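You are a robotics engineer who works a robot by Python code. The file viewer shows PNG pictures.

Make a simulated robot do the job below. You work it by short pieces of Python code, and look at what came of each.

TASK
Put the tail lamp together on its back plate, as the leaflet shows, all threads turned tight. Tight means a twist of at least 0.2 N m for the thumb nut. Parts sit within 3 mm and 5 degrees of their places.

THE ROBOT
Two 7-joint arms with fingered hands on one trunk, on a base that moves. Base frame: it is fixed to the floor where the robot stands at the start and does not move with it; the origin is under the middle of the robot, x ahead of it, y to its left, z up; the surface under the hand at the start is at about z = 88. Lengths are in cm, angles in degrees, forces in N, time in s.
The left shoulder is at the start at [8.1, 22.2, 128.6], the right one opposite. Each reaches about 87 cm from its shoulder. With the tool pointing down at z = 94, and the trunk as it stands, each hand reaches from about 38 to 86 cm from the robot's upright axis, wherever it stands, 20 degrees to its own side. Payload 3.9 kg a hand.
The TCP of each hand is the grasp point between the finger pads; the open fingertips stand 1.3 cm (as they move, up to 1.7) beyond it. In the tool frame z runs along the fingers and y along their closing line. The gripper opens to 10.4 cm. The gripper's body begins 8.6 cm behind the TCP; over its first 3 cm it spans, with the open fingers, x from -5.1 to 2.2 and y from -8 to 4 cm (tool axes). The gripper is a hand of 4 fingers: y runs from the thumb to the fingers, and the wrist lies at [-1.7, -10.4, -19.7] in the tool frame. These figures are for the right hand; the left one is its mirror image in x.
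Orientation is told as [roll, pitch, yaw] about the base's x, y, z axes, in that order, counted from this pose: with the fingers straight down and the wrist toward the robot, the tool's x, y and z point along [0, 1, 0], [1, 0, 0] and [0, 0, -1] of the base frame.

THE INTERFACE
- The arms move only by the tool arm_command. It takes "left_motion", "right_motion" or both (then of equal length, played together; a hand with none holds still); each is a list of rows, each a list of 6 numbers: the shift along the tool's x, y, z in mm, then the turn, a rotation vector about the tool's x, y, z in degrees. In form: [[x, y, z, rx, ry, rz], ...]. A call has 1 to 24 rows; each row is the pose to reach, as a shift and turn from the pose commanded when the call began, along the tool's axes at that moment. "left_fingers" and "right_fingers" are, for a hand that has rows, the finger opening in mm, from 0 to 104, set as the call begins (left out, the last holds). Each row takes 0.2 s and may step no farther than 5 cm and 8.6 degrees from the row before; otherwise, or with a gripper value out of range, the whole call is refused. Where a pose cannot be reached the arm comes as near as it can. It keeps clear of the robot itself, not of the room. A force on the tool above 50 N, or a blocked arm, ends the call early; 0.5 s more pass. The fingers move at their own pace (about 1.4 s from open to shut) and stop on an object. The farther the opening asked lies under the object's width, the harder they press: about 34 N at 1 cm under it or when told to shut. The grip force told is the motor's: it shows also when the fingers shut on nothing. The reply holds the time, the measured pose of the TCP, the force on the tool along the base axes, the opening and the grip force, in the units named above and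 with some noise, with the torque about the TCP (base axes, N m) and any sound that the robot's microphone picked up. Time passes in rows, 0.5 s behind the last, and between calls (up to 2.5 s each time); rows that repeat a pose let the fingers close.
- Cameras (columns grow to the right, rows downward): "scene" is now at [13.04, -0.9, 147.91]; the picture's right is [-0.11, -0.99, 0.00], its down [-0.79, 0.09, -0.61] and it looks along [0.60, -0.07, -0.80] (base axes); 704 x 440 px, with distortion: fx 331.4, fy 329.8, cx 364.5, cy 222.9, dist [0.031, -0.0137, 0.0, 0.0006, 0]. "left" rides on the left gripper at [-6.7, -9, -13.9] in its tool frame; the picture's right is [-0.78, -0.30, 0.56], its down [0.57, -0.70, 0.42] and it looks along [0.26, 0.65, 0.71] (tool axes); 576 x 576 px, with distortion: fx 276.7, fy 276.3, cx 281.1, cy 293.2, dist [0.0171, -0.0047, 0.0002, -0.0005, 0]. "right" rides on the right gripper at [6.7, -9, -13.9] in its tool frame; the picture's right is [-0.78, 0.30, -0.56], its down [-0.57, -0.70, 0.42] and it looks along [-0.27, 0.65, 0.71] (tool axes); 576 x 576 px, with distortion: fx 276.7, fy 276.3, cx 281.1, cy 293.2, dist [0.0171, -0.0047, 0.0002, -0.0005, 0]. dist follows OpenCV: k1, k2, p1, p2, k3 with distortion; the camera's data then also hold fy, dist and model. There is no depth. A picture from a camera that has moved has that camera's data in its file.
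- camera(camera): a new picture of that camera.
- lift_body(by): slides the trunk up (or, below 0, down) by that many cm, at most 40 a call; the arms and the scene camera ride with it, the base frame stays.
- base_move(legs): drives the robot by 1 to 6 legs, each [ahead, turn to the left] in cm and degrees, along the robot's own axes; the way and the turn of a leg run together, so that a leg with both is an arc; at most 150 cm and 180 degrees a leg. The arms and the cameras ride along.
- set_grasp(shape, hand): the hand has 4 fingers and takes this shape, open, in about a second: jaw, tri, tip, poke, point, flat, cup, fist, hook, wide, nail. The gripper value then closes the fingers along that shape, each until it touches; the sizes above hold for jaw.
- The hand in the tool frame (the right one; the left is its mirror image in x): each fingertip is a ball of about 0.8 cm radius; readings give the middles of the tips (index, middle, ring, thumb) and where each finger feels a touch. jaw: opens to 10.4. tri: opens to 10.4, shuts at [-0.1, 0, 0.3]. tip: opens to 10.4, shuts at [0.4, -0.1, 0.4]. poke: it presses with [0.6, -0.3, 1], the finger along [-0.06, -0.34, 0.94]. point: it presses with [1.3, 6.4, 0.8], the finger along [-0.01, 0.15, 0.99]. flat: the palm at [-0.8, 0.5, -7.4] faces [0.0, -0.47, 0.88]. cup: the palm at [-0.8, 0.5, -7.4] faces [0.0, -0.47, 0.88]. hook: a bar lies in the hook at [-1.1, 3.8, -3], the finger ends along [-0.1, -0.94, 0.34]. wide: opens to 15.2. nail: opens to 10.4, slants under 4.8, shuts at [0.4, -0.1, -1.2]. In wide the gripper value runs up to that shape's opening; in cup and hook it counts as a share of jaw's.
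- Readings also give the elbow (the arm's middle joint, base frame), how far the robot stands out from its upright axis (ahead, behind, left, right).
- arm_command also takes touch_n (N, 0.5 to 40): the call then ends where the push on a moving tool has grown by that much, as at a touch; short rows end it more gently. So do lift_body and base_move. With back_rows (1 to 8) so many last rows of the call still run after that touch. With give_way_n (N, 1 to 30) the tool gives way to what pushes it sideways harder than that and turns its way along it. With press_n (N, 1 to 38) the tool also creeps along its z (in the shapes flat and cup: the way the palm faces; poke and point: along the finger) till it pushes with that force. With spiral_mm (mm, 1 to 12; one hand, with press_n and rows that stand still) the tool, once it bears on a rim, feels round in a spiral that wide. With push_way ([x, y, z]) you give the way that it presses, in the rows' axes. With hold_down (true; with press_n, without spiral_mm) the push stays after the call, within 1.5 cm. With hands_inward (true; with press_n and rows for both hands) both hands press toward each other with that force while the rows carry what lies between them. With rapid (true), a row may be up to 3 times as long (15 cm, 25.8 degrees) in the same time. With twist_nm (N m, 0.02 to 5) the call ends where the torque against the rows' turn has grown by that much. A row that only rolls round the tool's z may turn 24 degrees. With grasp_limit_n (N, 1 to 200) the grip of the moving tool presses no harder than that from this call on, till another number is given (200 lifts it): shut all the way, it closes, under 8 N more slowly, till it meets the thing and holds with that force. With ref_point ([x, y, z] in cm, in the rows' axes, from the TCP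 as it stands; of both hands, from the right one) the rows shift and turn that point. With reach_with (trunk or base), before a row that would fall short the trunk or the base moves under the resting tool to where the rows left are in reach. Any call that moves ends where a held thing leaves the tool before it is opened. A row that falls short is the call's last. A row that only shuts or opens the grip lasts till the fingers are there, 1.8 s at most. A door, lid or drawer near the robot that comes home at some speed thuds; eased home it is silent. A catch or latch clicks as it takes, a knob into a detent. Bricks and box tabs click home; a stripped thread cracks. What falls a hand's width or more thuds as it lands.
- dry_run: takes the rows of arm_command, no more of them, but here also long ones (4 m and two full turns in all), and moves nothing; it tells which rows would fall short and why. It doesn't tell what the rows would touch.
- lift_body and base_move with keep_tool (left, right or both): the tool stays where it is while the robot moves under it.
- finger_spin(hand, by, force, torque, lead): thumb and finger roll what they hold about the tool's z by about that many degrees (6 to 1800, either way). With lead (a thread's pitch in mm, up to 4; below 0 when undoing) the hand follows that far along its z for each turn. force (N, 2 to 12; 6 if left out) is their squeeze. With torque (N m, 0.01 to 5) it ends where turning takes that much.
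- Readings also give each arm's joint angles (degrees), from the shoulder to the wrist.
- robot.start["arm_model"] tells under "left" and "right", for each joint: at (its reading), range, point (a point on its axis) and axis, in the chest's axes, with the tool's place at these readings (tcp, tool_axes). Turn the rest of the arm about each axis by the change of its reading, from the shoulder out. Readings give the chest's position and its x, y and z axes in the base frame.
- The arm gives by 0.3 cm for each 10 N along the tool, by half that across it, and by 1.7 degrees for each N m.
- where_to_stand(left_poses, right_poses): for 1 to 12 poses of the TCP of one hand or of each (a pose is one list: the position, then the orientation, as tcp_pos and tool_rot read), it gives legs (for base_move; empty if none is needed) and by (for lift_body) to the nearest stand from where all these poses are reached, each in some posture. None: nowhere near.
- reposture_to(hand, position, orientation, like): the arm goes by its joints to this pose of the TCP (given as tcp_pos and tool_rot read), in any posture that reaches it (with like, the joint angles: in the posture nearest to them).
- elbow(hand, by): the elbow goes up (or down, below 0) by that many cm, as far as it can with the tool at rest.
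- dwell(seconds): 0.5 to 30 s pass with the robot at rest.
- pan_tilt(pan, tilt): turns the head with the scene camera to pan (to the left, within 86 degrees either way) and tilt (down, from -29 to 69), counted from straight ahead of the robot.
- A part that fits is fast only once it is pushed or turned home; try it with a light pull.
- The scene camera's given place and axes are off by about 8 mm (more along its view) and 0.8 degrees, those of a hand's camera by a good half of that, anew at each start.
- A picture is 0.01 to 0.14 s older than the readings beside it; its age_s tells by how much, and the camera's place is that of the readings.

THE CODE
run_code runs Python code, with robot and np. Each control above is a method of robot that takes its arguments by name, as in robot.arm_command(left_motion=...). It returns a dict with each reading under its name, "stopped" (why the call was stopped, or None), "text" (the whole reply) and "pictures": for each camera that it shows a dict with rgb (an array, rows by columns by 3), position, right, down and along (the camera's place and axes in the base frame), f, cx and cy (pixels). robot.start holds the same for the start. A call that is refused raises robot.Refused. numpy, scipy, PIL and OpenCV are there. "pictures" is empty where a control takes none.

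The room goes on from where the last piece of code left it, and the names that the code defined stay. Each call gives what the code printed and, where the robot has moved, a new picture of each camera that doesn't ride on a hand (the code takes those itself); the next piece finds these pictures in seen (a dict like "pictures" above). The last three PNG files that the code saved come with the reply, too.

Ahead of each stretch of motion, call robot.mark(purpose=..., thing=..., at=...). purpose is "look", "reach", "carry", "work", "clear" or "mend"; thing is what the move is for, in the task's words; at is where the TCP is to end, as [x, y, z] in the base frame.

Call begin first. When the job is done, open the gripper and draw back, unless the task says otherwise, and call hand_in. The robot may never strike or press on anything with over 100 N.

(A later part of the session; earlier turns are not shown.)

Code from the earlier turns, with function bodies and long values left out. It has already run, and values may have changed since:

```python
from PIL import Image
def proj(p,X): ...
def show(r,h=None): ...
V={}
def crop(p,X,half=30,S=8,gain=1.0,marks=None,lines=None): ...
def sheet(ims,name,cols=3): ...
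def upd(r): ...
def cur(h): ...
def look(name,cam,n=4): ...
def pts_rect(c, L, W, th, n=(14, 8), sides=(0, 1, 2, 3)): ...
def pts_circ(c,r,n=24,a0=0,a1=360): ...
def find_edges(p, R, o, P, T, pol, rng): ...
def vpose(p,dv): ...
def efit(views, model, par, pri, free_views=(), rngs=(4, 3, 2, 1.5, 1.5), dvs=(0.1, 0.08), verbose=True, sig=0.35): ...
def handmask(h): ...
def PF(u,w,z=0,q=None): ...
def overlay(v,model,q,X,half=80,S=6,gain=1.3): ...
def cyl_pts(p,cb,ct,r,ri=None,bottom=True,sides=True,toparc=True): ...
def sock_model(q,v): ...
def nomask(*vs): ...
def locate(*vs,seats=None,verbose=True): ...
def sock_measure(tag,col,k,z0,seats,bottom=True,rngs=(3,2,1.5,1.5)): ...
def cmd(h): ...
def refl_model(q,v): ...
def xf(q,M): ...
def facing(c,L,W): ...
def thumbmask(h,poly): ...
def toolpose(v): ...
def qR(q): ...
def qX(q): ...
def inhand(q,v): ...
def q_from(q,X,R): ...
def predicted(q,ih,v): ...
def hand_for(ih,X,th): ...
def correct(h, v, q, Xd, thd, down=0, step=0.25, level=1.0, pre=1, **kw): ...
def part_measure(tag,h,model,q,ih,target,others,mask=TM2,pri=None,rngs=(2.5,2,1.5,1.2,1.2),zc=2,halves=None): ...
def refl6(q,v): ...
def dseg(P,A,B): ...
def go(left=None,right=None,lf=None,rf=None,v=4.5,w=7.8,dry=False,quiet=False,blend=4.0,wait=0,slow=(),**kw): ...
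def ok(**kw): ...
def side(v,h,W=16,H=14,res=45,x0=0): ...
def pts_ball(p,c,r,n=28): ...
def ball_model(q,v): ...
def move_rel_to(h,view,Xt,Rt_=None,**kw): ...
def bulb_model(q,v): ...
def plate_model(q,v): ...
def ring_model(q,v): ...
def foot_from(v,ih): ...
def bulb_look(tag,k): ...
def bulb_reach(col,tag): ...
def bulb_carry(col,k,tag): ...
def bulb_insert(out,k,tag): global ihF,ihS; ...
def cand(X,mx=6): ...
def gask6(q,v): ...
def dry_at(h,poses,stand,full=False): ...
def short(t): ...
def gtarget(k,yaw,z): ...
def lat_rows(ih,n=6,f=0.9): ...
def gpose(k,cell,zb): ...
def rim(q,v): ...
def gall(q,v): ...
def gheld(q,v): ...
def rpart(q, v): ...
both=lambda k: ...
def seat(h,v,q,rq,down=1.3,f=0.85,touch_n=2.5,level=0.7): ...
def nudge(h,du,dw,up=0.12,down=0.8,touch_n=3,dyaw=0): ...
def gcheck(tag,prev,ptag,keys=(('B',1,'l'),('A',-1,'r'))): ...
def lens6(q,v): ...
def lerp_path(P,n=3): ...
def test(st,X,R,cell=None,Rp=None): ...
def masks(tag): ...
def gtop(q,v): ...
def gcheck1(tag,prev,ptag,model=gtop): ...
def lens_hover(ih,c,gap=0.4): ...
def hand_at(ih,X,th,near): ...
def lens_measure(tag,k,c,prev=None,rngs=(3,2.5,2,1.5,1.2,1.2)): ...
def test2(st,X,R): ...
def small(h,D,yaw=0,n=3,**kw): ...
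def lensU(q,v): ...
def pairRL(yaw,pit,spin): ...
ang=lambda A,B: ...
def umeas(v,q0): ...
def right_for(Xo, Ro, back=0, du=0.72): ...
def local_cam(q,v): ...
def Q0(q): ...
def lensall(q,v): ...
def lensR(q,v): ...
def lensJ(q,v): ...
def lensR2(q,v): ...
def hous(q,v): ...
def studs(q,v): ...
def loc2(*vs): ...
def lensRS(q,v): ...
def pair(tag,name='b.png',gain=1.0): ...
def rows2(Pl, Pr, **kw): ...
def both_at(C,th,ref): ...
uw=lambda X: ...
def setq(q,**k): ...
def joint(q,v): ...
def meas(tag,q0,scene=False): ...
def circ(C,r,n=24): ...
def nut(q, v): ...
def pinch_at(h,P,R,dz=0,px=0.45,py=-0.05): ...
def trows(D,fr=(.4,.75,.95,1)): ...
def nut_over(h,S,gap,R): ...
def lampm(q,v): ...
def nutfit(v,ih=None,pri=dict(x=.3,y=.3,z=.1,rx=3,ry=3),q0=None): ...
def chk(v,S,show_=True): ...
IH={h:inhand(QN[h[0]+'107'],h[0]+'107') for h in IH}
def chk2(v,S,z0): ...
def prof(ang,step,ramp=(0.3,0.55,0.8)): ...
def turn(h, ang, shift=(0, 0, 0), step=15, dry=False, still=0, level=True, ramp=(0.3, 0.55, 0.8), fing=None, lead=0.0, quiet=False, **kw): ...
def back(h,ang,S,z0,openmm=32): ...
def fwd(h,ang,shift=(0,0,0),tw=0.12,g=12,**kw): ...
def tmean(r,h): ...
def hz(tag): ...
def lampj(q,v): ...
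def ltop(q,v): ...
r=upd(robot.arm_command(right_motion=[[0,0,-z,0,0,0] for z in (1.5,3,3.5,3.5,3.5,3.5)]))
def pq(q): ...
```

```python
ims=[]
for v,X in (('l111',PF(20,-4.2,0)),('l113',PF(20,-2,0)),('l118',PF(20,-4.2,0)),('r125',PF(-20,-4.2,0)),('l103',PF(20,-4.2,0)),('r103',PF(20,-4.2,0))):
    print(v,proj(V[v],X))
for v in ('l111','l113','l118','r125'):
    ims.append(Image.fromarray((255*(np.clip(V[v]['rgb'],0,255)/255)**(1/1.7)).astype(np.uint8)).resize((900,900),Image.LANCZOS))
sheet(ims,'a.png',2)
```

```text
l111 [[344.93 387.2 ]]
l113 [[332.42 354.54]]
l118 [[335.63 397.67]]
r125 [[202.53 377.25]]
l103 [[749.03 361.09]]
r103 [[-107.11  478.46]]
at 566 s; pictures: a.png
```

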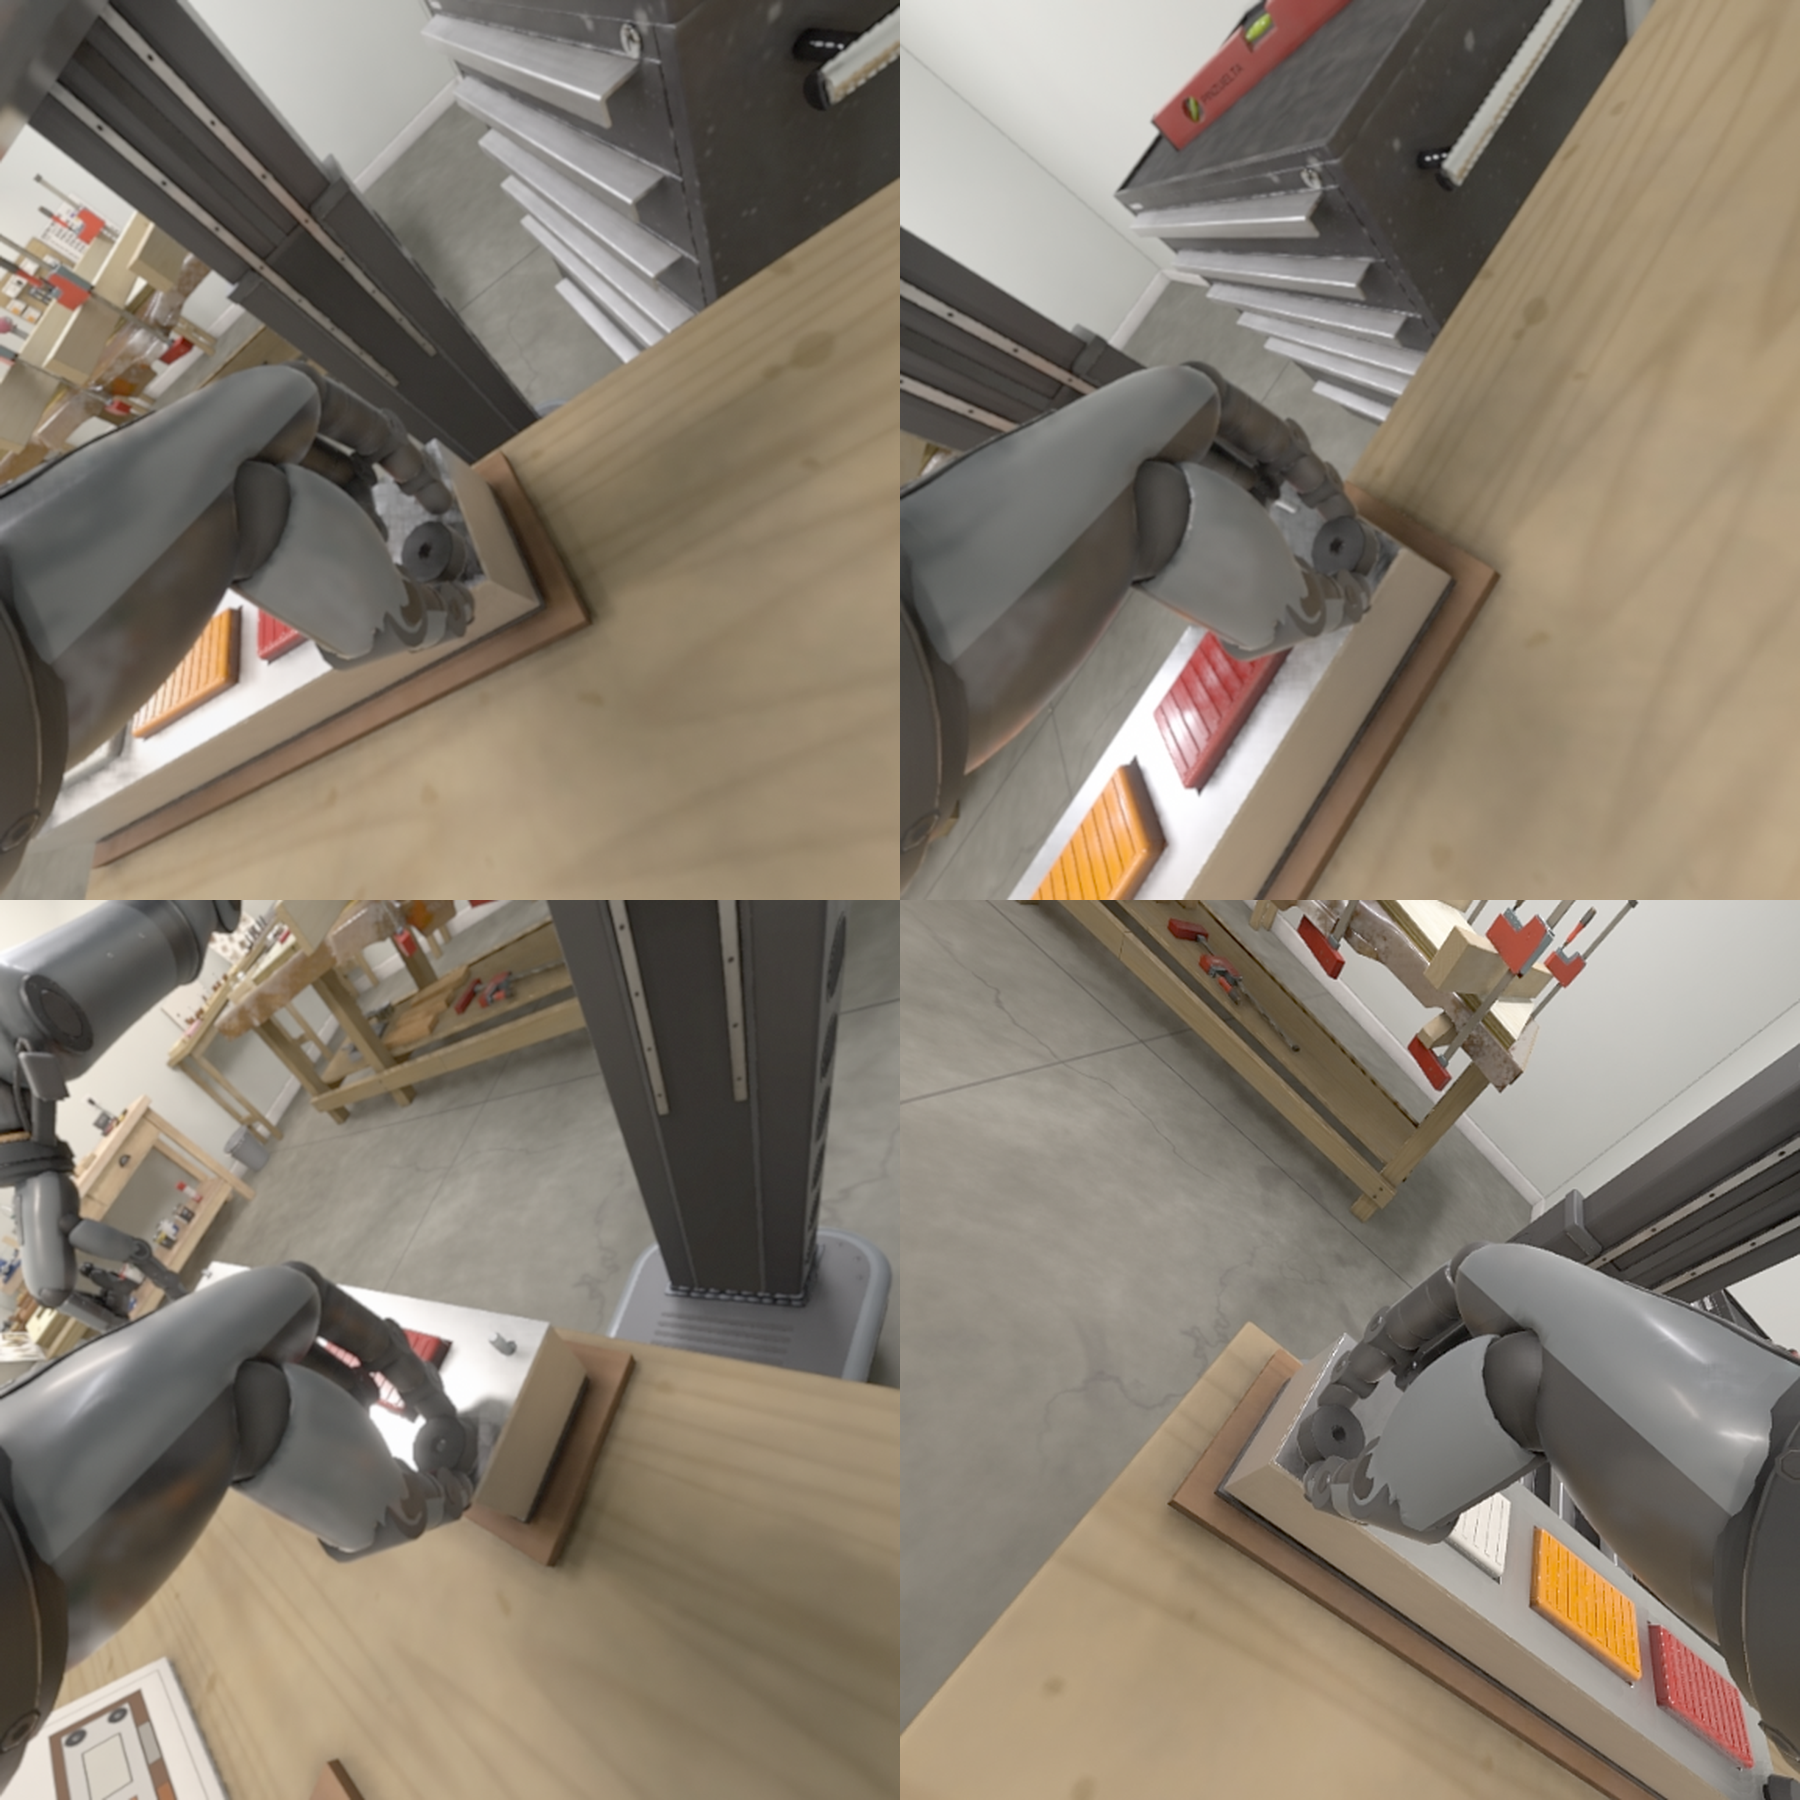

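```python
def pq(q): return {k:round(float(x),2) for k,x in q.items() if k!='_q0' and isinstance(x,(int,float,np.floating))}
for nm in ('SK','RA','RF','RB6','RC','RC2','RC3','RQ','RM','BP','BU','BX','BQ','KC','GC','G0','GQ','GH','GP','GM','GM2','GM3','GS','LP','L0','LQ','LH'):
    x=globals()[nm]
    if all(isinstance(y,dict) for y in x.values()):
        for k,y in x.items(): print(nm,k,pq(y))
    else: print(nm,pq(x) or str(x)[:200])
ims=[crop(V['l111'],[335,380],45,10,2.2),crop(V['l118'],[350,365],45,10,2.2),crop(V['l111'],[110,515],45,10,2.2),crop(V['l113'],[320,400],45,10,2.2)]
sheet(ims,'a.png',2)
```

```text
SK {'x': 91.13, 'y': 13.59, 'z': 88.0, 'tx': 0.0, 'ty': 0.0, 'h': 2.14, 'r': 1.01, 'ri': 0.55}
RA {'x': 35.3, 'y': -5.73, 'z': 92.52, 'th': 68.22, 'L': 9.63, 'W': 5.41, 't': 0.31}
RF {'x': 35.32, 'y': -5.73, 'z': 88.13, 'th': 68.27, 'L': 9.61, 'W': 5.41, 'H': 4.55, 't': 0.29, 'hf': 0.24, 'rh': 1.07, 'rx': 0.0, 'ry': 0.0}
RB6 {'x': 99.71, 'y': 4.79, 'z': 88.0, 'th': 118.7, 'L': 9.62, 'W': 5.42, 'H': 4.52, 't': 0.27, 'hf': 0.21, 'rh': 1.04, 'rx': 0.0, 'ry': 0.0}
RC {'x': 101.1, 'y': -28.69, 'z': 87.97, 'th': 15.42, 'L': 9.61, 'W': 5.41, 'H': 4.55, 't': 0.29, 'hf': 0.24, 'rh': 1.07, 'rx': 0.0, 'ry': 0.0, 'bot': 1.0, 'hole': 0.0}
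RC2 {'x': 101.04, 'y': -28.75, 'z': 87.97, 'th': 14.77, 'L': 9.61, 'W': 5.41, 'H': 4.55, 't': 0.29, 'hf': 0.24, 'rh': 1.07, 'rx': 0.0, 'ry': 0.0, 'bot': 1.0, 'hole': 0.0}
RC3 {'x': 101.06, 'y': -28.69, 'z': 87.97, 'th': 15.16, 'L': 9.61, 'W': 5.41, 'H': 4.55, 't': 0.29, 'hf': 0.24, 'rh': 1.07, 'rx': 0.0, 'ry': 0.0, 'bot': 1.0, 'hole': 0.0}
RQ 0 {'x': 50.75, 'y': 10.71, 'z': 90.06, 'th': 3.54, 'L': 9.59, 'W': 5.42, 'H': 4.55, 't': 0.29, 'hf': 0.24, 'rh': 1.07, 'rx': 0.0, 'ry': 0.0}
RQ 1 {'x': 61.71, 'y': 11.24, 'z': 89.97, 'th': 3.61, 'L': 9.61, 'W': 5.41, 'H': 4.55, 't': 0.29, 'hf': 0.24, 'rh': 1.07, 'rx': 0.0, 'ry': 0.0}
RQ -1 {'x': 39.83, 'y': 9.93, 'z': 89.97, 'th': 3.12, 'L': 9.61, 'W': 5.41, 'H': 4.55, 't': 0.29, 'hf': 0.24, 'rh': 1.07, 'rx': 0.0, 'ry': 0.0}
RM B {'x': 61.73, 'y': 11.38, 'z': 90.05, 'th': 3.86, 'L': 9.61, 'W': 5.41, 'H': 4.55, 't': 0.29, 'hf': 0.24, 'rh': 1.07, 'rx': 0.0, 'ry': 0.0, 's': -1.0}
RM A {'x': 39.83, 'y': 9.98, 'z': 90.04, 'th': 3.08, 'L': 9.61, 'W': 5.41, 'H': 4.55, 't': 0.29, 'hf': 0.24, 'rh': 1.07, 'rx': 0.0, 'ry': 0.0, 's': 1.0}
RM C {'x': 50.72, 'y': 10.72, 'z': 90.06, 'th': 3.55, 'L': 9.59, 'W': 5.42, 'H': 4.55, 't': 0.29, 'hf': 0.24, 'rh': 1.07, 'rx': 0.0, 'ry': 0.0, 's': -1.0}
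BP {'W': (0.4, 0.6, 0.7), 'O': (0.9, 0.1, -0.4), 'R': (1, -0.7, -0.3)}
BU R {'x': 69.11, 'y': -9.72, 'z': 90.51, 'r': 1.0}
BU W {'x': 74.16, 'y': -9.41, 'z': 90.42, 'r': 1.12}
BU O {'x': 79.12, 'y': -9.13, 'z': 90.48, 'r': 1.09}
BX {'R': array([69.15, -9.73, 90.42]), 'W': array([74.18, -9.47, 90.42]), 'O': array([79.17, -9.15, 90.42])}
BQ {'x': 61.54, 'y': 11.33, 'z': 95.41, 'tx': 0.09, 'ty': 0.0, 'h': 2.36, 'r': 1.1, 'rb': 0.48}
KC {1: 'R', 0: 'O', -1: 'W'}
GC {'A': (41, -20, 88.5), 'B': (110.5, 11, 88.5), 'C': (116, -16.1, 88.5)}
G0 {'L': 10.22, 'W': 6.02, 'H': 0.8, 't': 0.6, 'rx': 0.0, 'ry': 0.0, 'z': 88.05, 'inb': 0.0}
GQ A {'L': 10.22, 'W': 6.02, 'H': 0.8, 't': 0.6, 'rx': 0.0, 'ry': 0.0, 'z': 88.06, 'inb': 0.0, 'x': 41.15, 'y': -20.0, 'th': 62.81}
GQ B {'L': 10.26, 'W': 6.03, 'H': 0.83, 't': 0.6, 'rx': 0.0, 'ry': 0.0, 'z': 88.09, 'x': 110.8, 'y': 11.13, 'th': 81.09, 'inb': 0.0}
GQ C {'L': 10.22, 'W': 6.02, 'H': 0.8, 't': 0.6, 'rx': 0.0, 'ry': 0.0, 'z': 87.95, 'inb': 0.0, 'x': 115.88, 'y': -15.87, 'th': 93.65}
GH {'B': ({'L': 10.22, 'W': 6.02, 'H': 0.8, 't': 0.6, 'rx': np.float64(0.1680723391332161), 'ry': np.float64(0.07669572978604572), 'z': np.float64(88.02619133036016), 'x': np.float64(110.33822122128315),
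GP B {'L': 10.22, 'W': 6.02, 'H': 0.8, 't': 0.6, 'rx': 0.03, 'ry': -0.22, 'z': 95.08, 'x': 61.78, 'y': 11.38, 'th': 4.13, 'inb': 0.0}
GP A {'L': 10.22, 'W': 6.02, 'H': 0.8, 't': 0.6, 'rx': -0.06, 'ry': -0.63, 'z': 95.1, 'inb': 0.0, 'x': 39.74, 'y': 10.0, 'th': 4.04}
GM B {'L': 10.22, 'W': 6.0, 'H': 0.82, 't': 0.59, 'rx': -1.15, 'ry': 0.35, 'z': 95.04, 'x': 61.73, 'y': 11.43, 'th': 4.28, 'inb': 0.0}
GM A {'L': 10.22, 'W': 6.01, 'H': 0.82, 't': 0.6, 'rx': -1.0, 'ry': -1.37, 'z': 94.96, 'inb': 0.0, 'x': 39.71, 'y': 9.97, 'th': 4.32}
GM C {'L': 10.22, 'W': 6.0, 'H': 0.82, 't': 0.59, 'rx': -0.95, 'ry': 2.0, 'z': 94.85, 'x': 50.67, 'y': 10.68, 'th': 3.48, 'inb': 0.0}
GM2 B {'L': 10.22, 'W': 6.0, 'H': 0.82, 't': 0.59, 'rx': 0.73, 'ry': 0.43, 'z': 94.6, 'x': 61.74, 'y': 11.31, 'th': 3.81, 'inb': 0.0}
GM2 A {'L': 10.22, 'W': 6.01, 'H': 0.82, 't': 0.6, 'rx': -1.58, 'ry': 1.19, 'z': 94.4, 'inb': 0.0, 'x': 39.77, 'y': 9.98, 'th': 3.26}
GM3 B {'L': 10.22, 'W': 6.0, 'H': 0.82, 't': 0.59, 'rx': 0.0, 'ry': 0.1, 'z': 94.08, 'x': 61.7, 'y': 11.44, 'th': 3.82, 'inb': 0.0}
GM3 A {'L': 10.22, 'W': 6.01, 'H': 0.82, 't': 0.6, 'rx': 0.06, 'ry': -0.15, 'z': 94.02, 'inb': 0.0, 'x': 39.75, 'y': 9.9, 'th': 3.12}
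GS -1 {'L': 10.22, 'W': 6.01, 'H': 0.82, 't': 0.6, 'rx': 0.0, 'ry': 0.0, 'z': 94.04, 'inb': 0.0, 'x': 39.79, 'y': 9.92, 'th': 3.17}
GS 1 {'L': 10.22, 'W': 6.0, 'H': 0.82, 't': 0.59, 'rx': 0.0, 'ry': 0.0, 'z': 94.03, 'x': 61.75, 'y': 11.41, 'th': 3.69, 'inb': 0.0}
GS 0 {'L': 10.22, 'W': 6.0, 'H': 0.82, 't': 0.59, 'rx': 0.0, 'ry': 0.0, 'z': 94.03, 'x': 50.7, 'y': 10.66, 'th': 3.54, 'inb': 0.0}
LP {'W': 1.0}
L0 {'L': 9.61, 'W': 5.42, 'hs': 0.58, 'hf': 0.14, 'Lr': 8.33, 'Wr': 3.97, 'H': 1.97, 'rx': 0.0, 'ry': 0.0, 'z': 88.0}
LQ O {'L': 9.61, 'W': 5.42, 'hs': 0.58, 'hf': 0.14, 'Lr': 8.33, 'Wr': 3.97, 'H': 1.97, 'rx': 0.0, 'ry': 0.0, 'z': 88.03, 'x': 82.26, 'y': 13.89, 'th': 5.19}
LQ R {'L': 9.61, 'W': 5.42, 'hs': 0.58, 'hf': 0.14, 'Lr': 8.33, 'Wr': 3.97, 'H': 1.97, 'rx': 0.0, 'ry': 0.0, 'z': 88.08, 'x': 114.28, 'y': -28.07, 'th': -10.03}
LQ W {'L': 9.61, 'W': 5.42, 'hs': 0.58, 'hf': 0.14, 'Lr': 8.33, 'Wr': 3.97, 'H': 1.97, 'rx': 0.0, 'ry': 0.0, 'z': 88.08, 'x': 124.59, 'y': -25.66, 'th': 93.84, 'pol': 1.0}
LH {'O': ({'L': np.float64(9.608209803605774), 'W': np.float64(5.4190476756209005), 'hs': np.float64(0.5753244148273746), 'hf': np.float64(0.1430065339587434), 'Lr': np.float64(8.325854197104508), 'Wr':
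at 566 s; pictures: a.png
```

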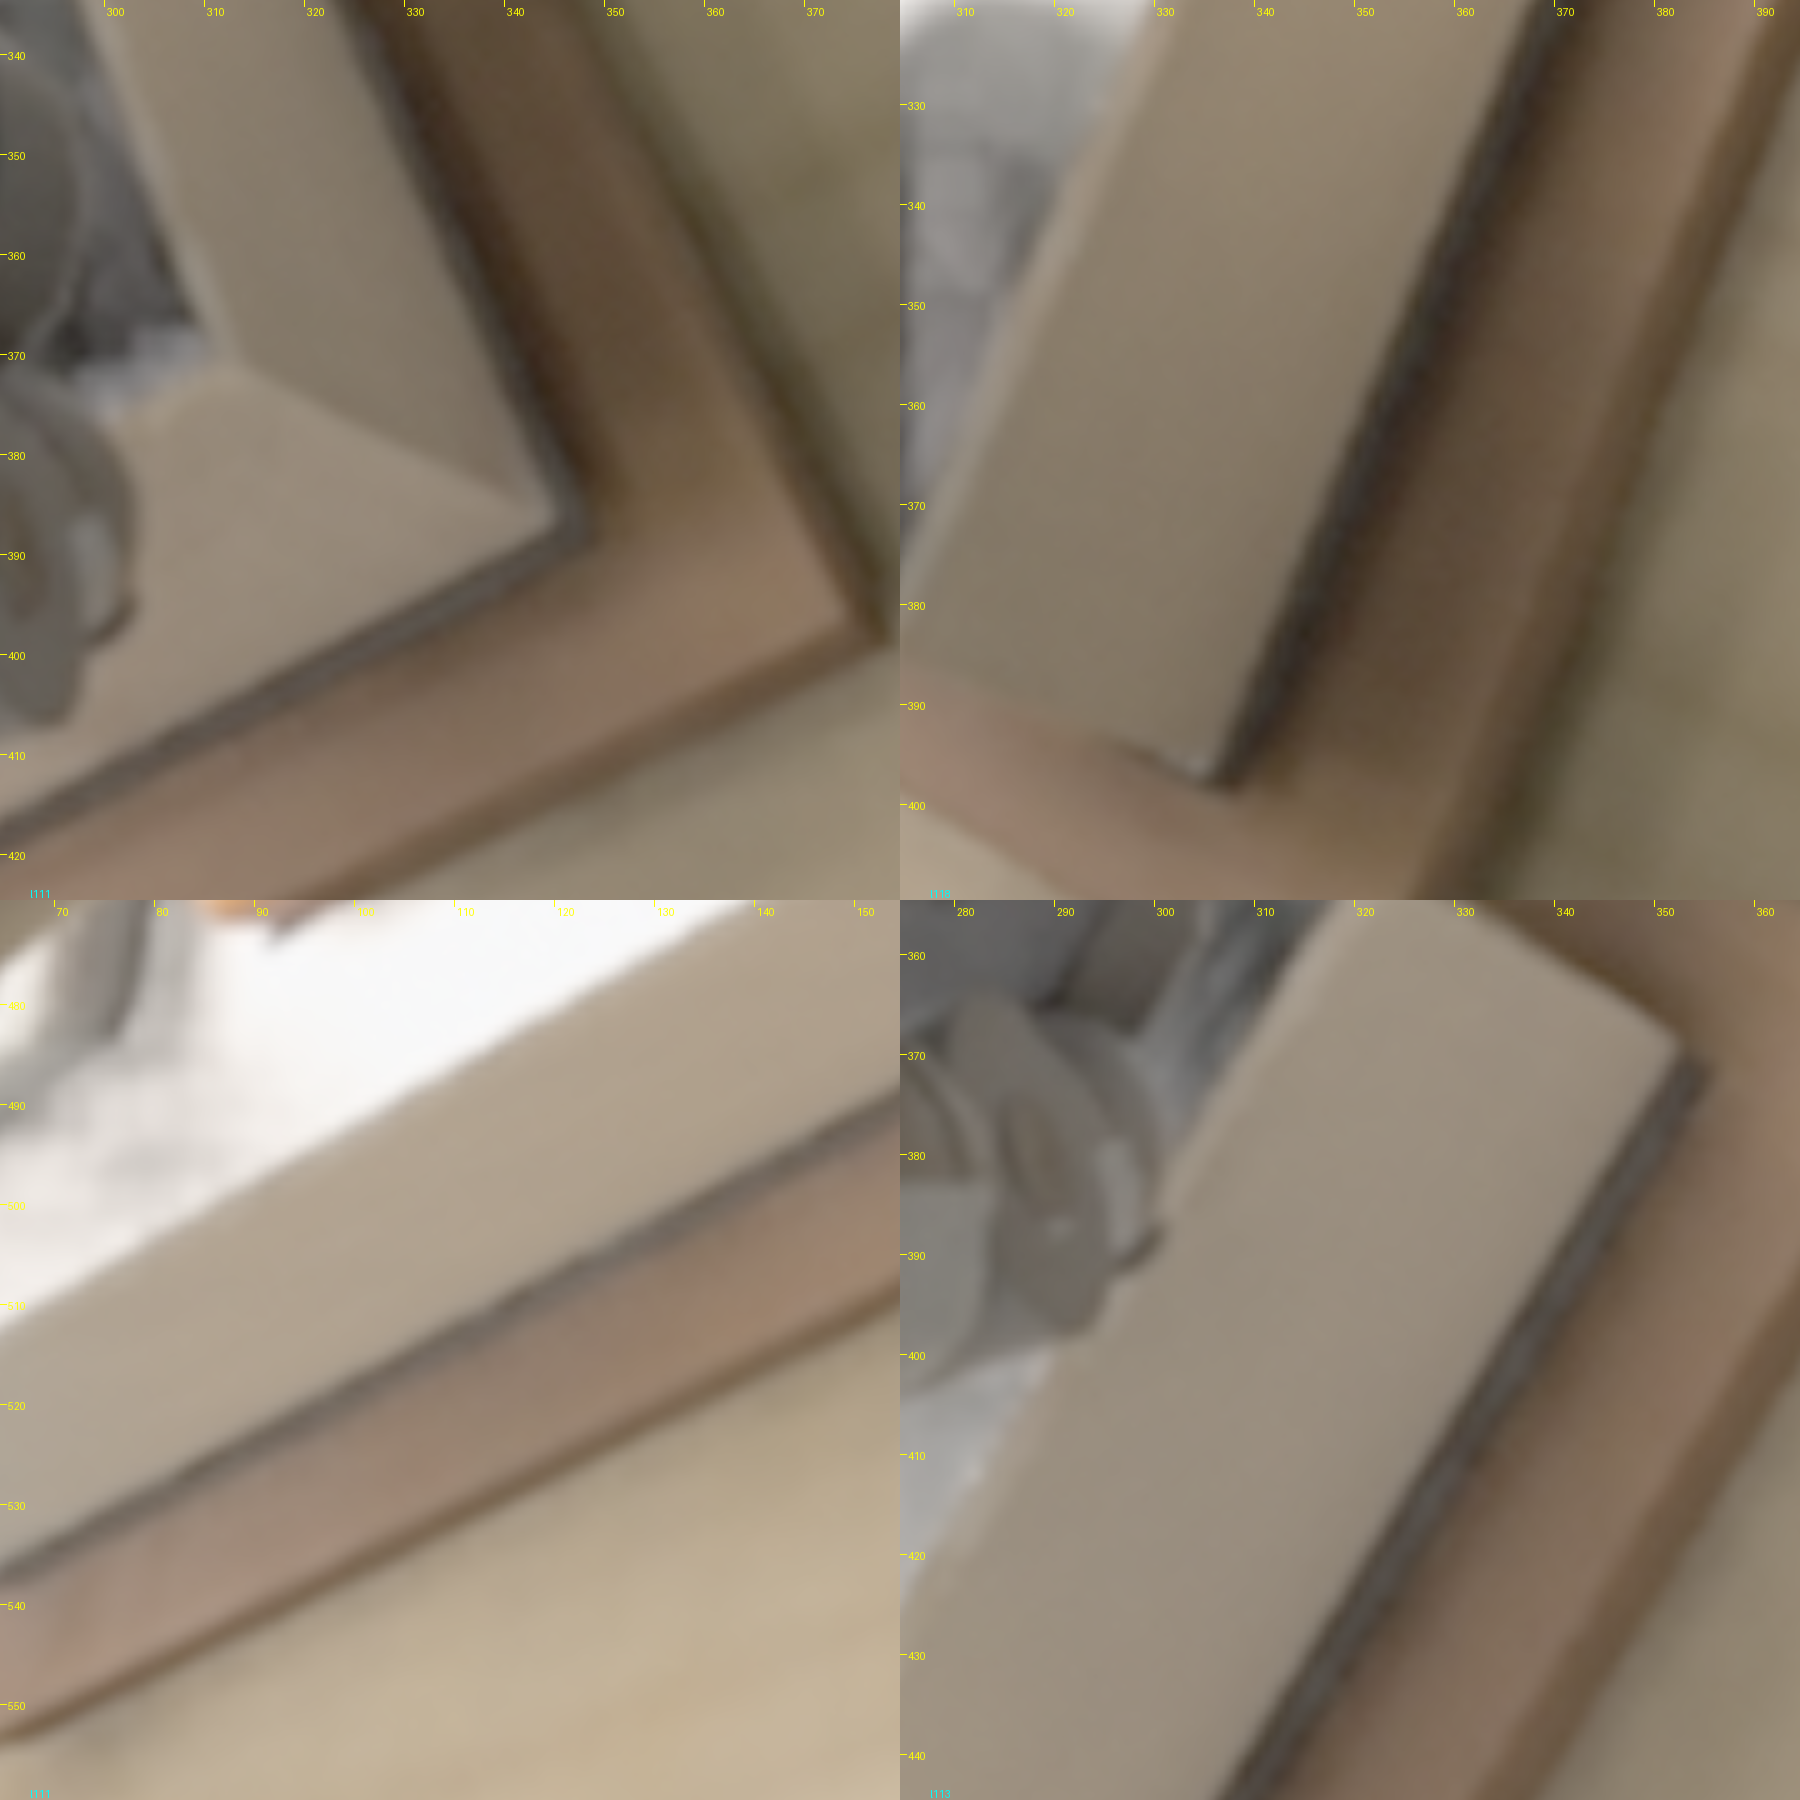

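```python
robot.mark(purpose='mend',thing='thumb nut',at=(cur('right')[0]-[0,0,0.4]).round(1).tolist())
r=upd(robot.arm_command(right_motion=[[0,0,1.0,0,0,0],[0,0,1.2,0,0,0]],right_fingers=31));show(r,'right');print(r['right_fingertips'])
look('r126','right')
q=nutfit('r126',ih=(np.array([0.42,0.16,0.25]),IH['right'][1]),pri=dict(x=.1,y=.1,z=.5,rx=2,ry=2));print(inhand(q,'r126')[0].round(2))
sheet([crop(V[v],[265,345],45,10,1.6) for v in ('r125','r126')],'b.png',2)
```

```text
{'clock': 566.6, 'stopped': None, 'robot x, y, heading': [58.3, 52.62, -85.6], 'chest position': [58.58, 52.42, 133.82]}
right pos [32.81  6.89 97.78] rot [ 0.   0.1 98.1] F [ 0.2 -0.1  0.3] T [ 0.   -0.01  0.  ] gap 2.25 grip 0.0 q [  48.6   65.9  -62.8  103.7  100.4 -104.6 -135.7]
  > right joints allow a turn about the tool's z of: [130.0, -50.0]
  > stops so far: 1
[[0.77, 1.95, 0.53], [-1.07, -0.16, -5.68], [-2.96, -0.4, -6.45], [-0.15, -2.34, 0.23]]
{'x': '32.548+-0.029', 'y': '7.032+-0.066', 'z': '97.558+-0.092', 'rx': '1.411+-0.991', 'ry': '1.305+-0.897'}
   r126 n 45 in 36 med 0.23 dv None
[0.39 0.17 0.23]
at 567 s; pictures: scene, b.png
```

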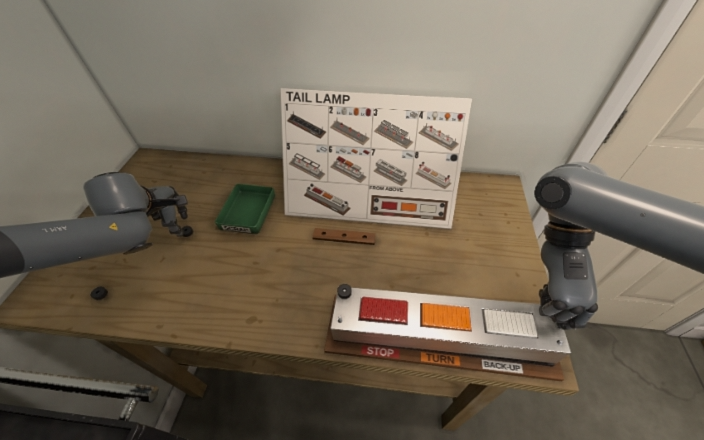

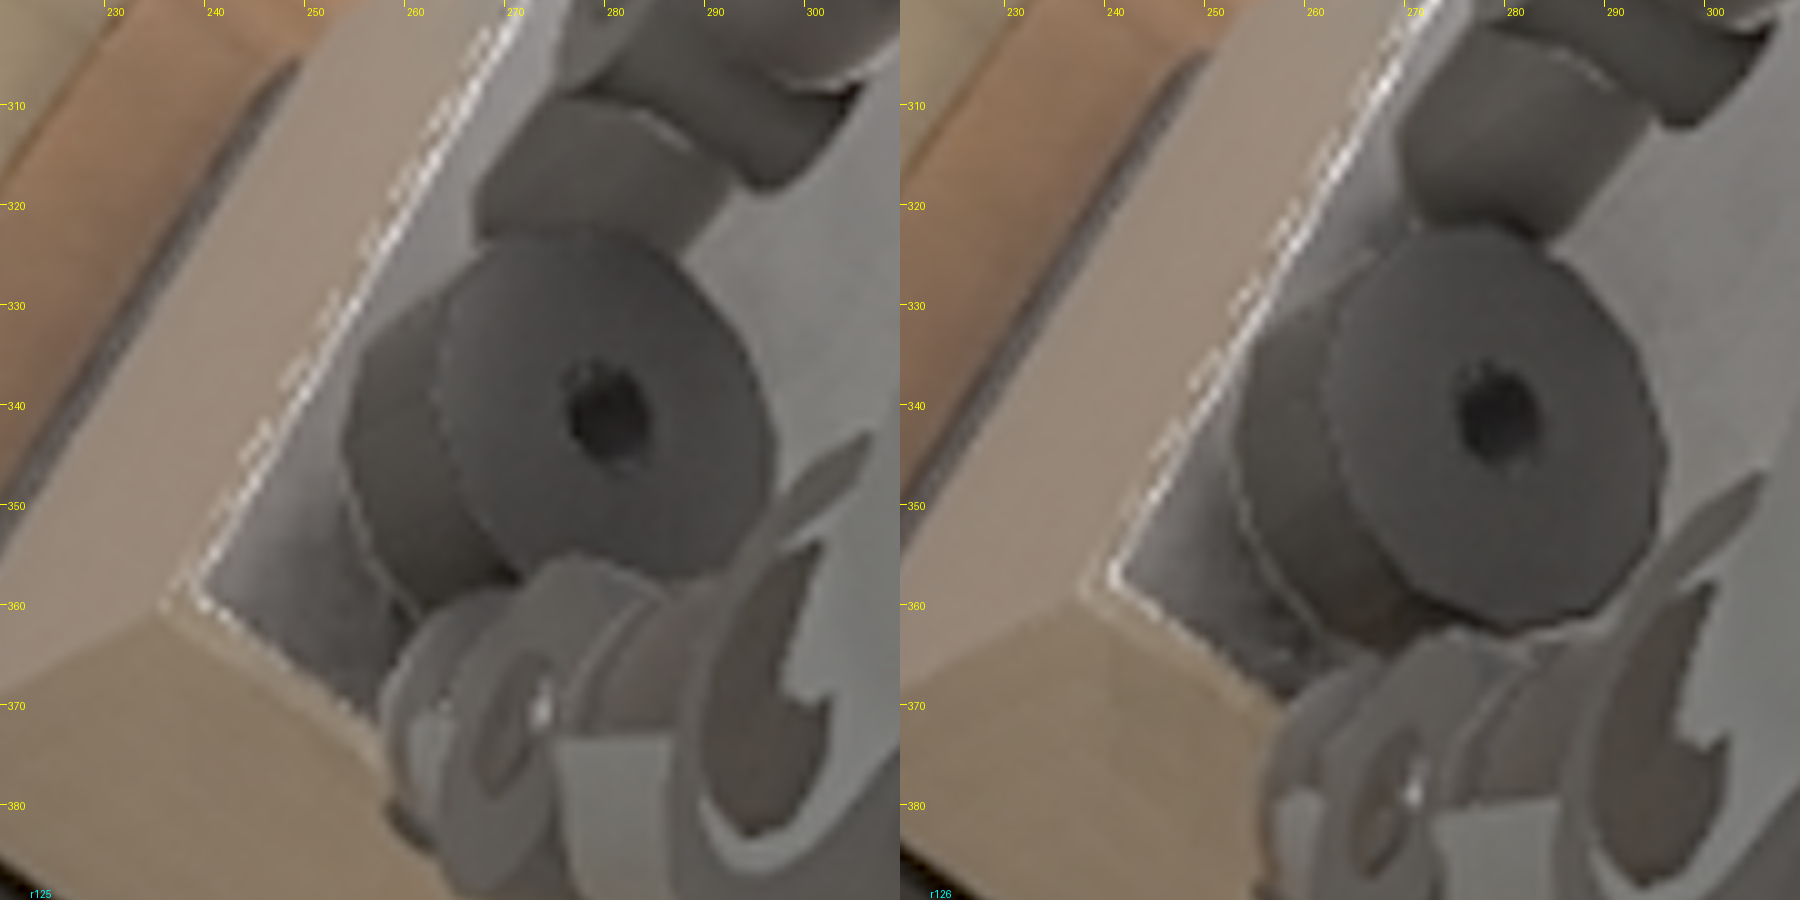

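```python
r=upd(robot.arm_command(right_motion=[[0]*6],right_fingers=0,grasp_limit_n=14))
r=upd(robot.arm_command(right_motion=[[0]*6]*5,press_n=7));show(r,'right');print(r['right_fingertips'],cmd('right')[0])
hz('127');look('r127','right')
robot.mark(purpose='work',thing='thumb nut',at=(cur('right')[0]-[0,0,0.45]).round(1).tolist())
r=turn('right',260,press_n=7,twist_nm=0.2);print(cmd('right')[0])
hz('128');look('r128','right');Image.fromarray((255*(np.clip(V['r128']['rgb'],0,255)/255)**(1/1.3)).astype(np.uint8)).resize((1000,1000)).save('a.png')
```

```text
{'clock': 569.1, 'stopped': None, 'robot x, y, heading': [58.3, 52.62, -85.6], 'chest position': [58.57, 52.45, 133.81]}
right pos [32.82  6.91 97.22] rot [ 0.1  0.  98.1] F [-0.8  0.   3.4] T [0.   0.04 0.03] gap 2.22 grip 13.9 q [  48.3   65.5  -63.1  103.1   99.8 -104.3 -136. ]
  > left_mean force: [-0.08, -0.24, 0.14]
  > right_mean force: [-0.6, -0.25, 2.4]
  > right_touch: [[0.73, 1.09, 0.35], -, -, [0.19, -1.25, 0.14]]
  > right joints allow a turn about the tool's z of: [130.0, -50.0]
  > stops so far: 1
[[0.7, 1.65, 0.43], [-1.11, -0.16, -5.75], [-2.95, -0.6, -6.34], [-0.08, -1.89, 0.19]] [32.83  6.98 97.1 ]
housing corners (L far, L near, R far, R near) [95.37, 95.45, 95.95, 96.03]
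{'clock': 573.7, 'stopped': None, 'robot x, y, heading': [58.3, 52.62, -85.6], 'chest position': [58.63, 52.45, 133.82]}
right pos [32.28  7.28 97.1 ] rot [   0.4    0.  -161.5] F [-0.8 -2.3  7. ] T [-0.05  0.02  0.13] gap 2.31 grip 14.2 q [   4.9   46.   -37.   124.5    6.4 -115.1  118. ]
  > right_touch: [[0.72, 1.22, 0.39], -, -, [0.15, -1.28, 0.21]]
  > right joints allow a turn about the tool's z of: [0.0, -110.0]
  > stops so far: 1
   tips [0.71, 1.72, 0.33] [-0.07, -1.86, 0.17] axis [32.45  6.87 97.14]
[32.24  7.31 96.8 ]
housing corners (L far, L near, R far, R near) [95.41, 95.49, 95.46, 95.54]
at 574 s; pictures: scene, a.png
```

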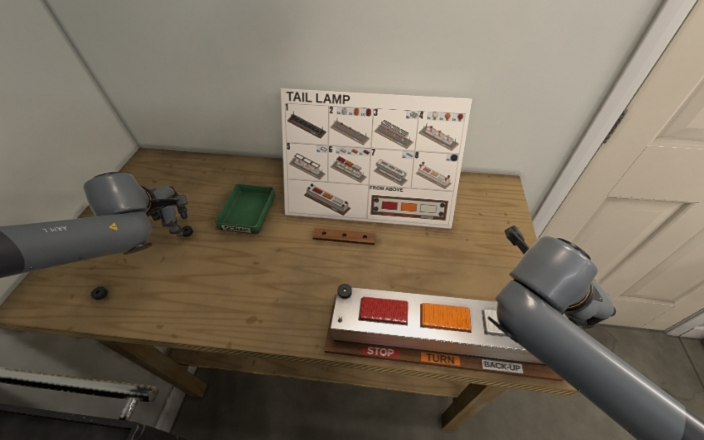

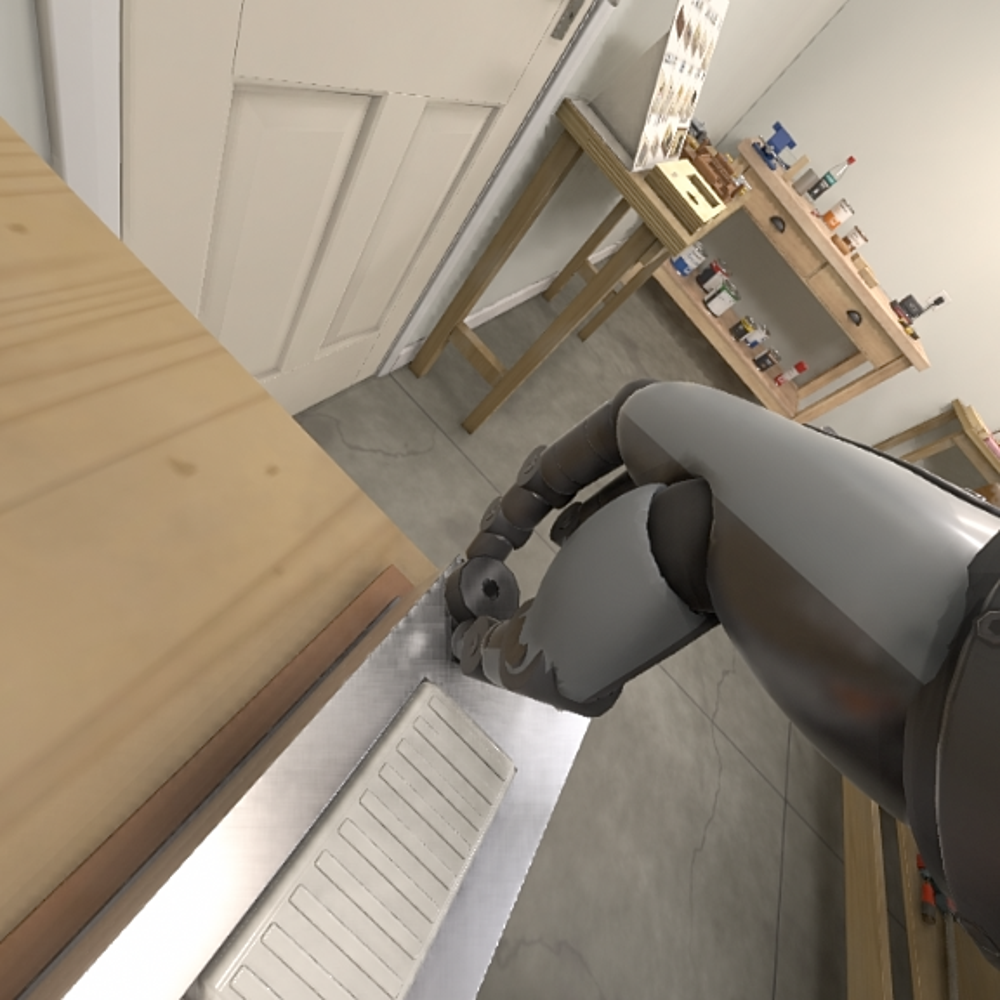

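```python
r=upd(robot.arm_command(right_motion=[[0,0,-z,0,0,0] for z in (2,4,6,7,7,7,7)]));show(r,'right');print(r['right_fingertips'],cmd('right')[0])
hz('129');look('r129','right')
sheet([crop(V[v],[265,370],70,7,1.6) for v in ('r128','r129')],'b.png',2)
for v in ('r127','r128','r129'):
    q=nutfit(v,ih=(np.array([0.42,0.16,0.2]),IH['right'][1]),pri=dict(x=.1,y=.1,z=.5,rx=2,ry=2));print(inhand(q,v)[0].round(2))
```

```text
{'clock': 575.2, 'stopped': None, 'robot x, y, heading': [58.3, 52.62, -85.6], 'chest position': [58.43, 52.39, 133.87]}
right pos [32.18  7.31 97.29] rot [  -0.3    0.2 -161.8] F [ 0.  -1.4 -1.2] T [0.05 0.05 0.1 ] gap 2.27 grip 13.9 q [   8.4   51.4  -40.9  125.9   12.9 -115.1  123.7]
  > left_mean force: [-0.15, 0.18, -0.04]
  > right_mean force: [-0.06, -2.37, 0.06]
  > right_touch: [[0.69, 1.21, 0.42], -, -, [0.43, -1.31, 0.21]]
  > right joints allow a turn about the tool's z of: [0.0, -110.0]
  > stops so far: 1
[[0.71, 1.72, 0.33], [-1.11, -0.16, -5.75], [-3.0, -0.52, -6.42], [0.12, -1.85, 0.12]] [32.24  7.31 97.5 ]
housing corners (L far, L near, R far, R near) [95.47, 95.51, 95.48, 95.52]
{'x': '32.455+-0.030', 'y': '6.897+-0.065', 'z': '97.417+-0.091', 'rx': '1.055+-1.063', 'ry': '1.052+-1.013'}
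   r127 n 42 in 33 med 0.31 dv None
[ 0.4   0.18 -0.05]
{'x': '32.372+-0.069', 'y': '6.862+-0.019', 'z': '97.357+-0.089', 'rx': '-2.148+-1.019', 'ry': '0.987+-0.995'}
   r128 n 43 in 31 med 0.32 dv None
[ 0.43  0.2  -0.14]
{'x': '32.326+-0.072', 'y': '6.867+-0.018', 'z': '97.279+-0.093', 'rx': '-1.109+-1.062', 'ry': '1.034+-0.980'}
   r129 n 45 in 35 med 0.26 dv None
[0.47 0.19 0.04]
at 575 s; pictures: scene, b.png
```

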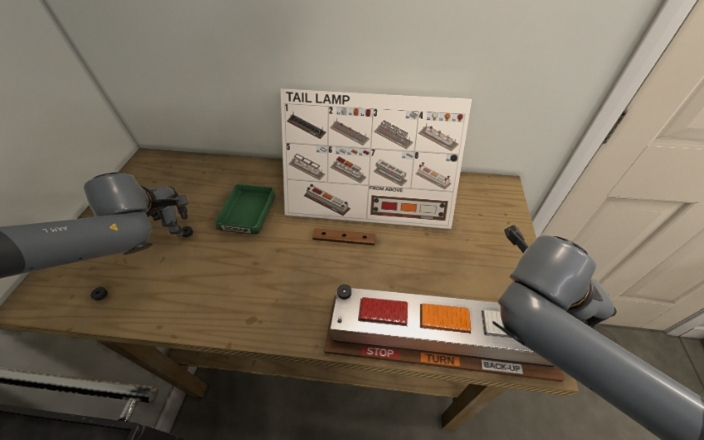

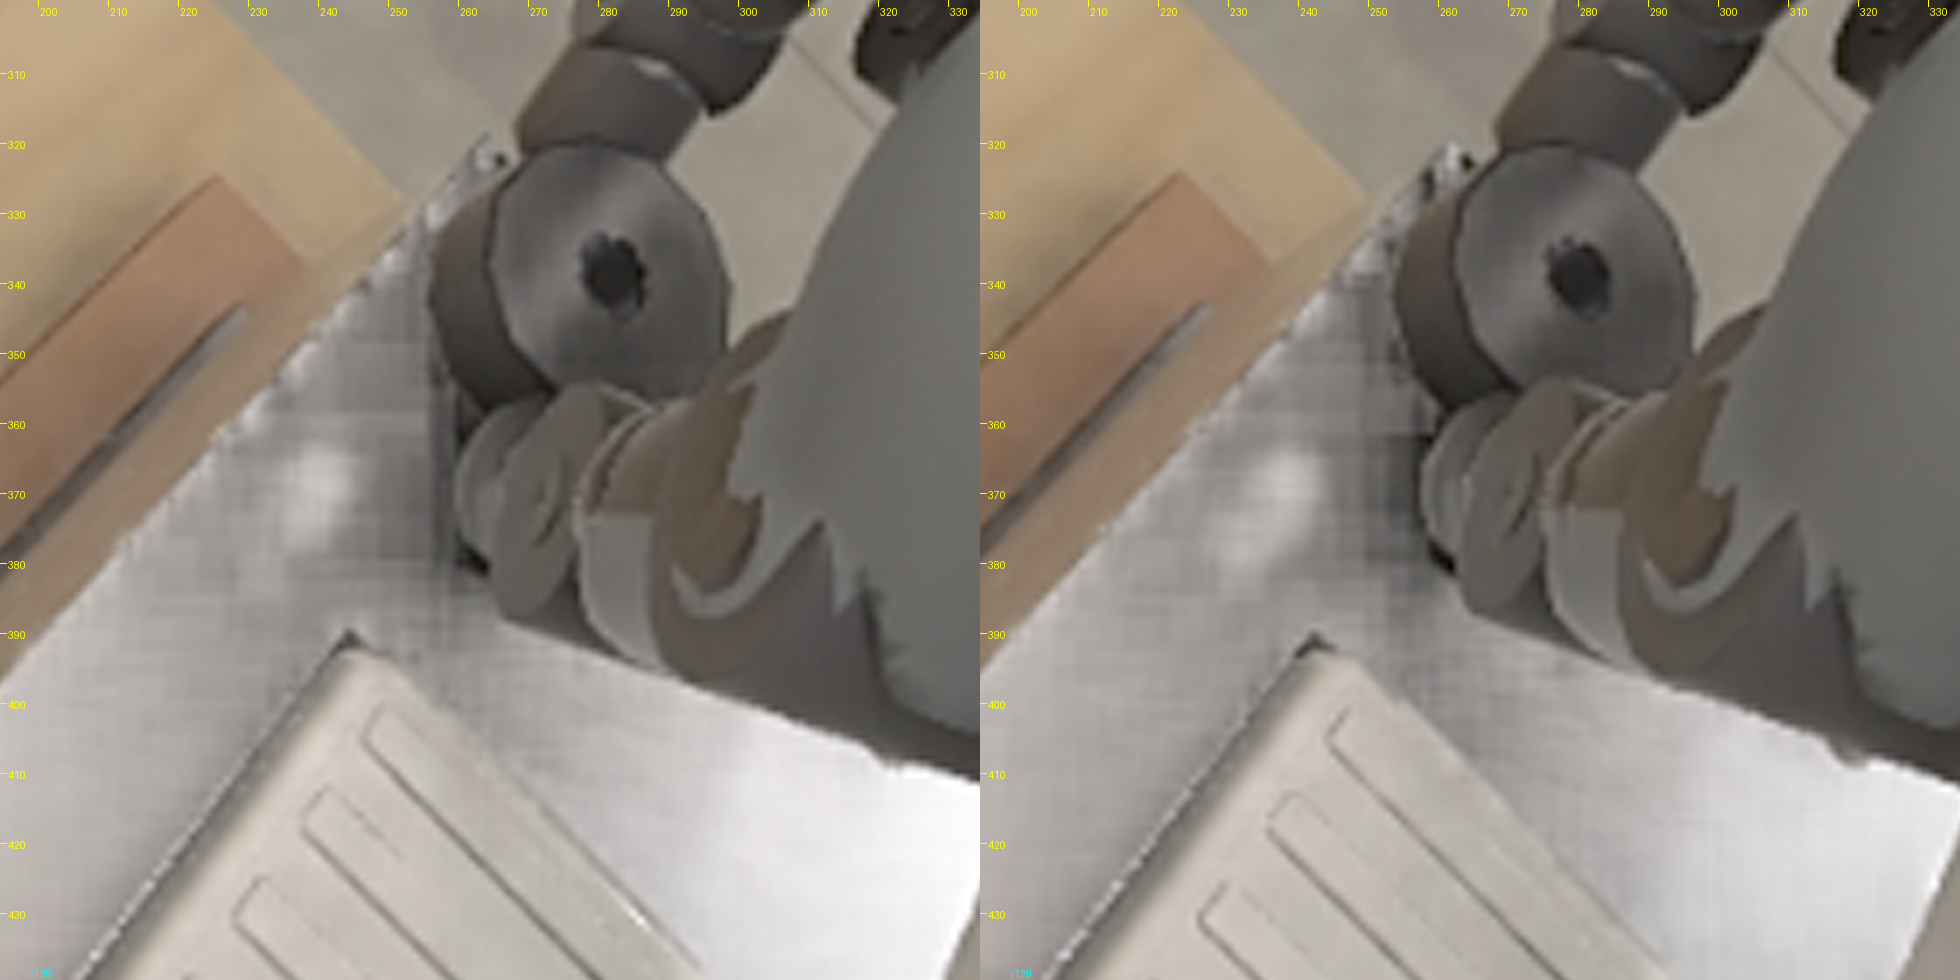

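```python
NV=[130]
if turn('right',-250,dry=True):
    r=turn('right',-250,fing=32);hz('130');look('r130','right')
    q=nutfit('r130',ih=(np.array([0.42,0.16,0.1]),IH['right'][1]),pri=dict(x=.15,y=.15,z=.5,rx=2,ry=2));print(inhand(q,'r130')[0].round(2))
    sheet([crop(V[v],[255,350],65,7,1.6) for v in ('r126','r130')],'b.png',2)
```

```text
20 every row is in reach
right fingertips at the last pose, as now bent (base frame): [[32.1, 8.6, 97.1], [33.9, 6.7, 103.2], [35.8, 6.3, 103.9], [32.7, 5.1, 97.3]]
{'clock': 580.9, 'stopped': None, 'robot x, y, heading': [58.31, 52.62, -85.6], 'chest position': [58.29, 52.54, 133.93]}
right pos [32.85  6.99 97.5 ] rot [ 0.2  0.2 88.3] F [-0.1 -0.4 -0.4] T [0.01 0.03 0.02] gap 3.22 grip 0.0 q [  51.1   67.7  -66.   101.8  105.6  -99.2 -130.3]
  > right joints allow a turn about the tool's z of: [120.0, -60.0]
  > stops so far: 1
   tips [0.9, 2.21, 0.34] [-0.01, -2.36, 0.35] axis [32.41  6.97 97.54]
housing corners (L far, L near, R far, R near) [95.51, 95.54, 95.52, 95.55]
{'x': '32.617+-0.042', 'y': '6.916+-0.066', 'z': '97.269+-0.103', 'rx': '1.716+-1.101', 'ry': '0.423+-0.938'}
   r130 n 46 in 34 med 0.29 dv None
[0.46 0.22 0.42]
at 581 s; pictures: scene, b.png
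```

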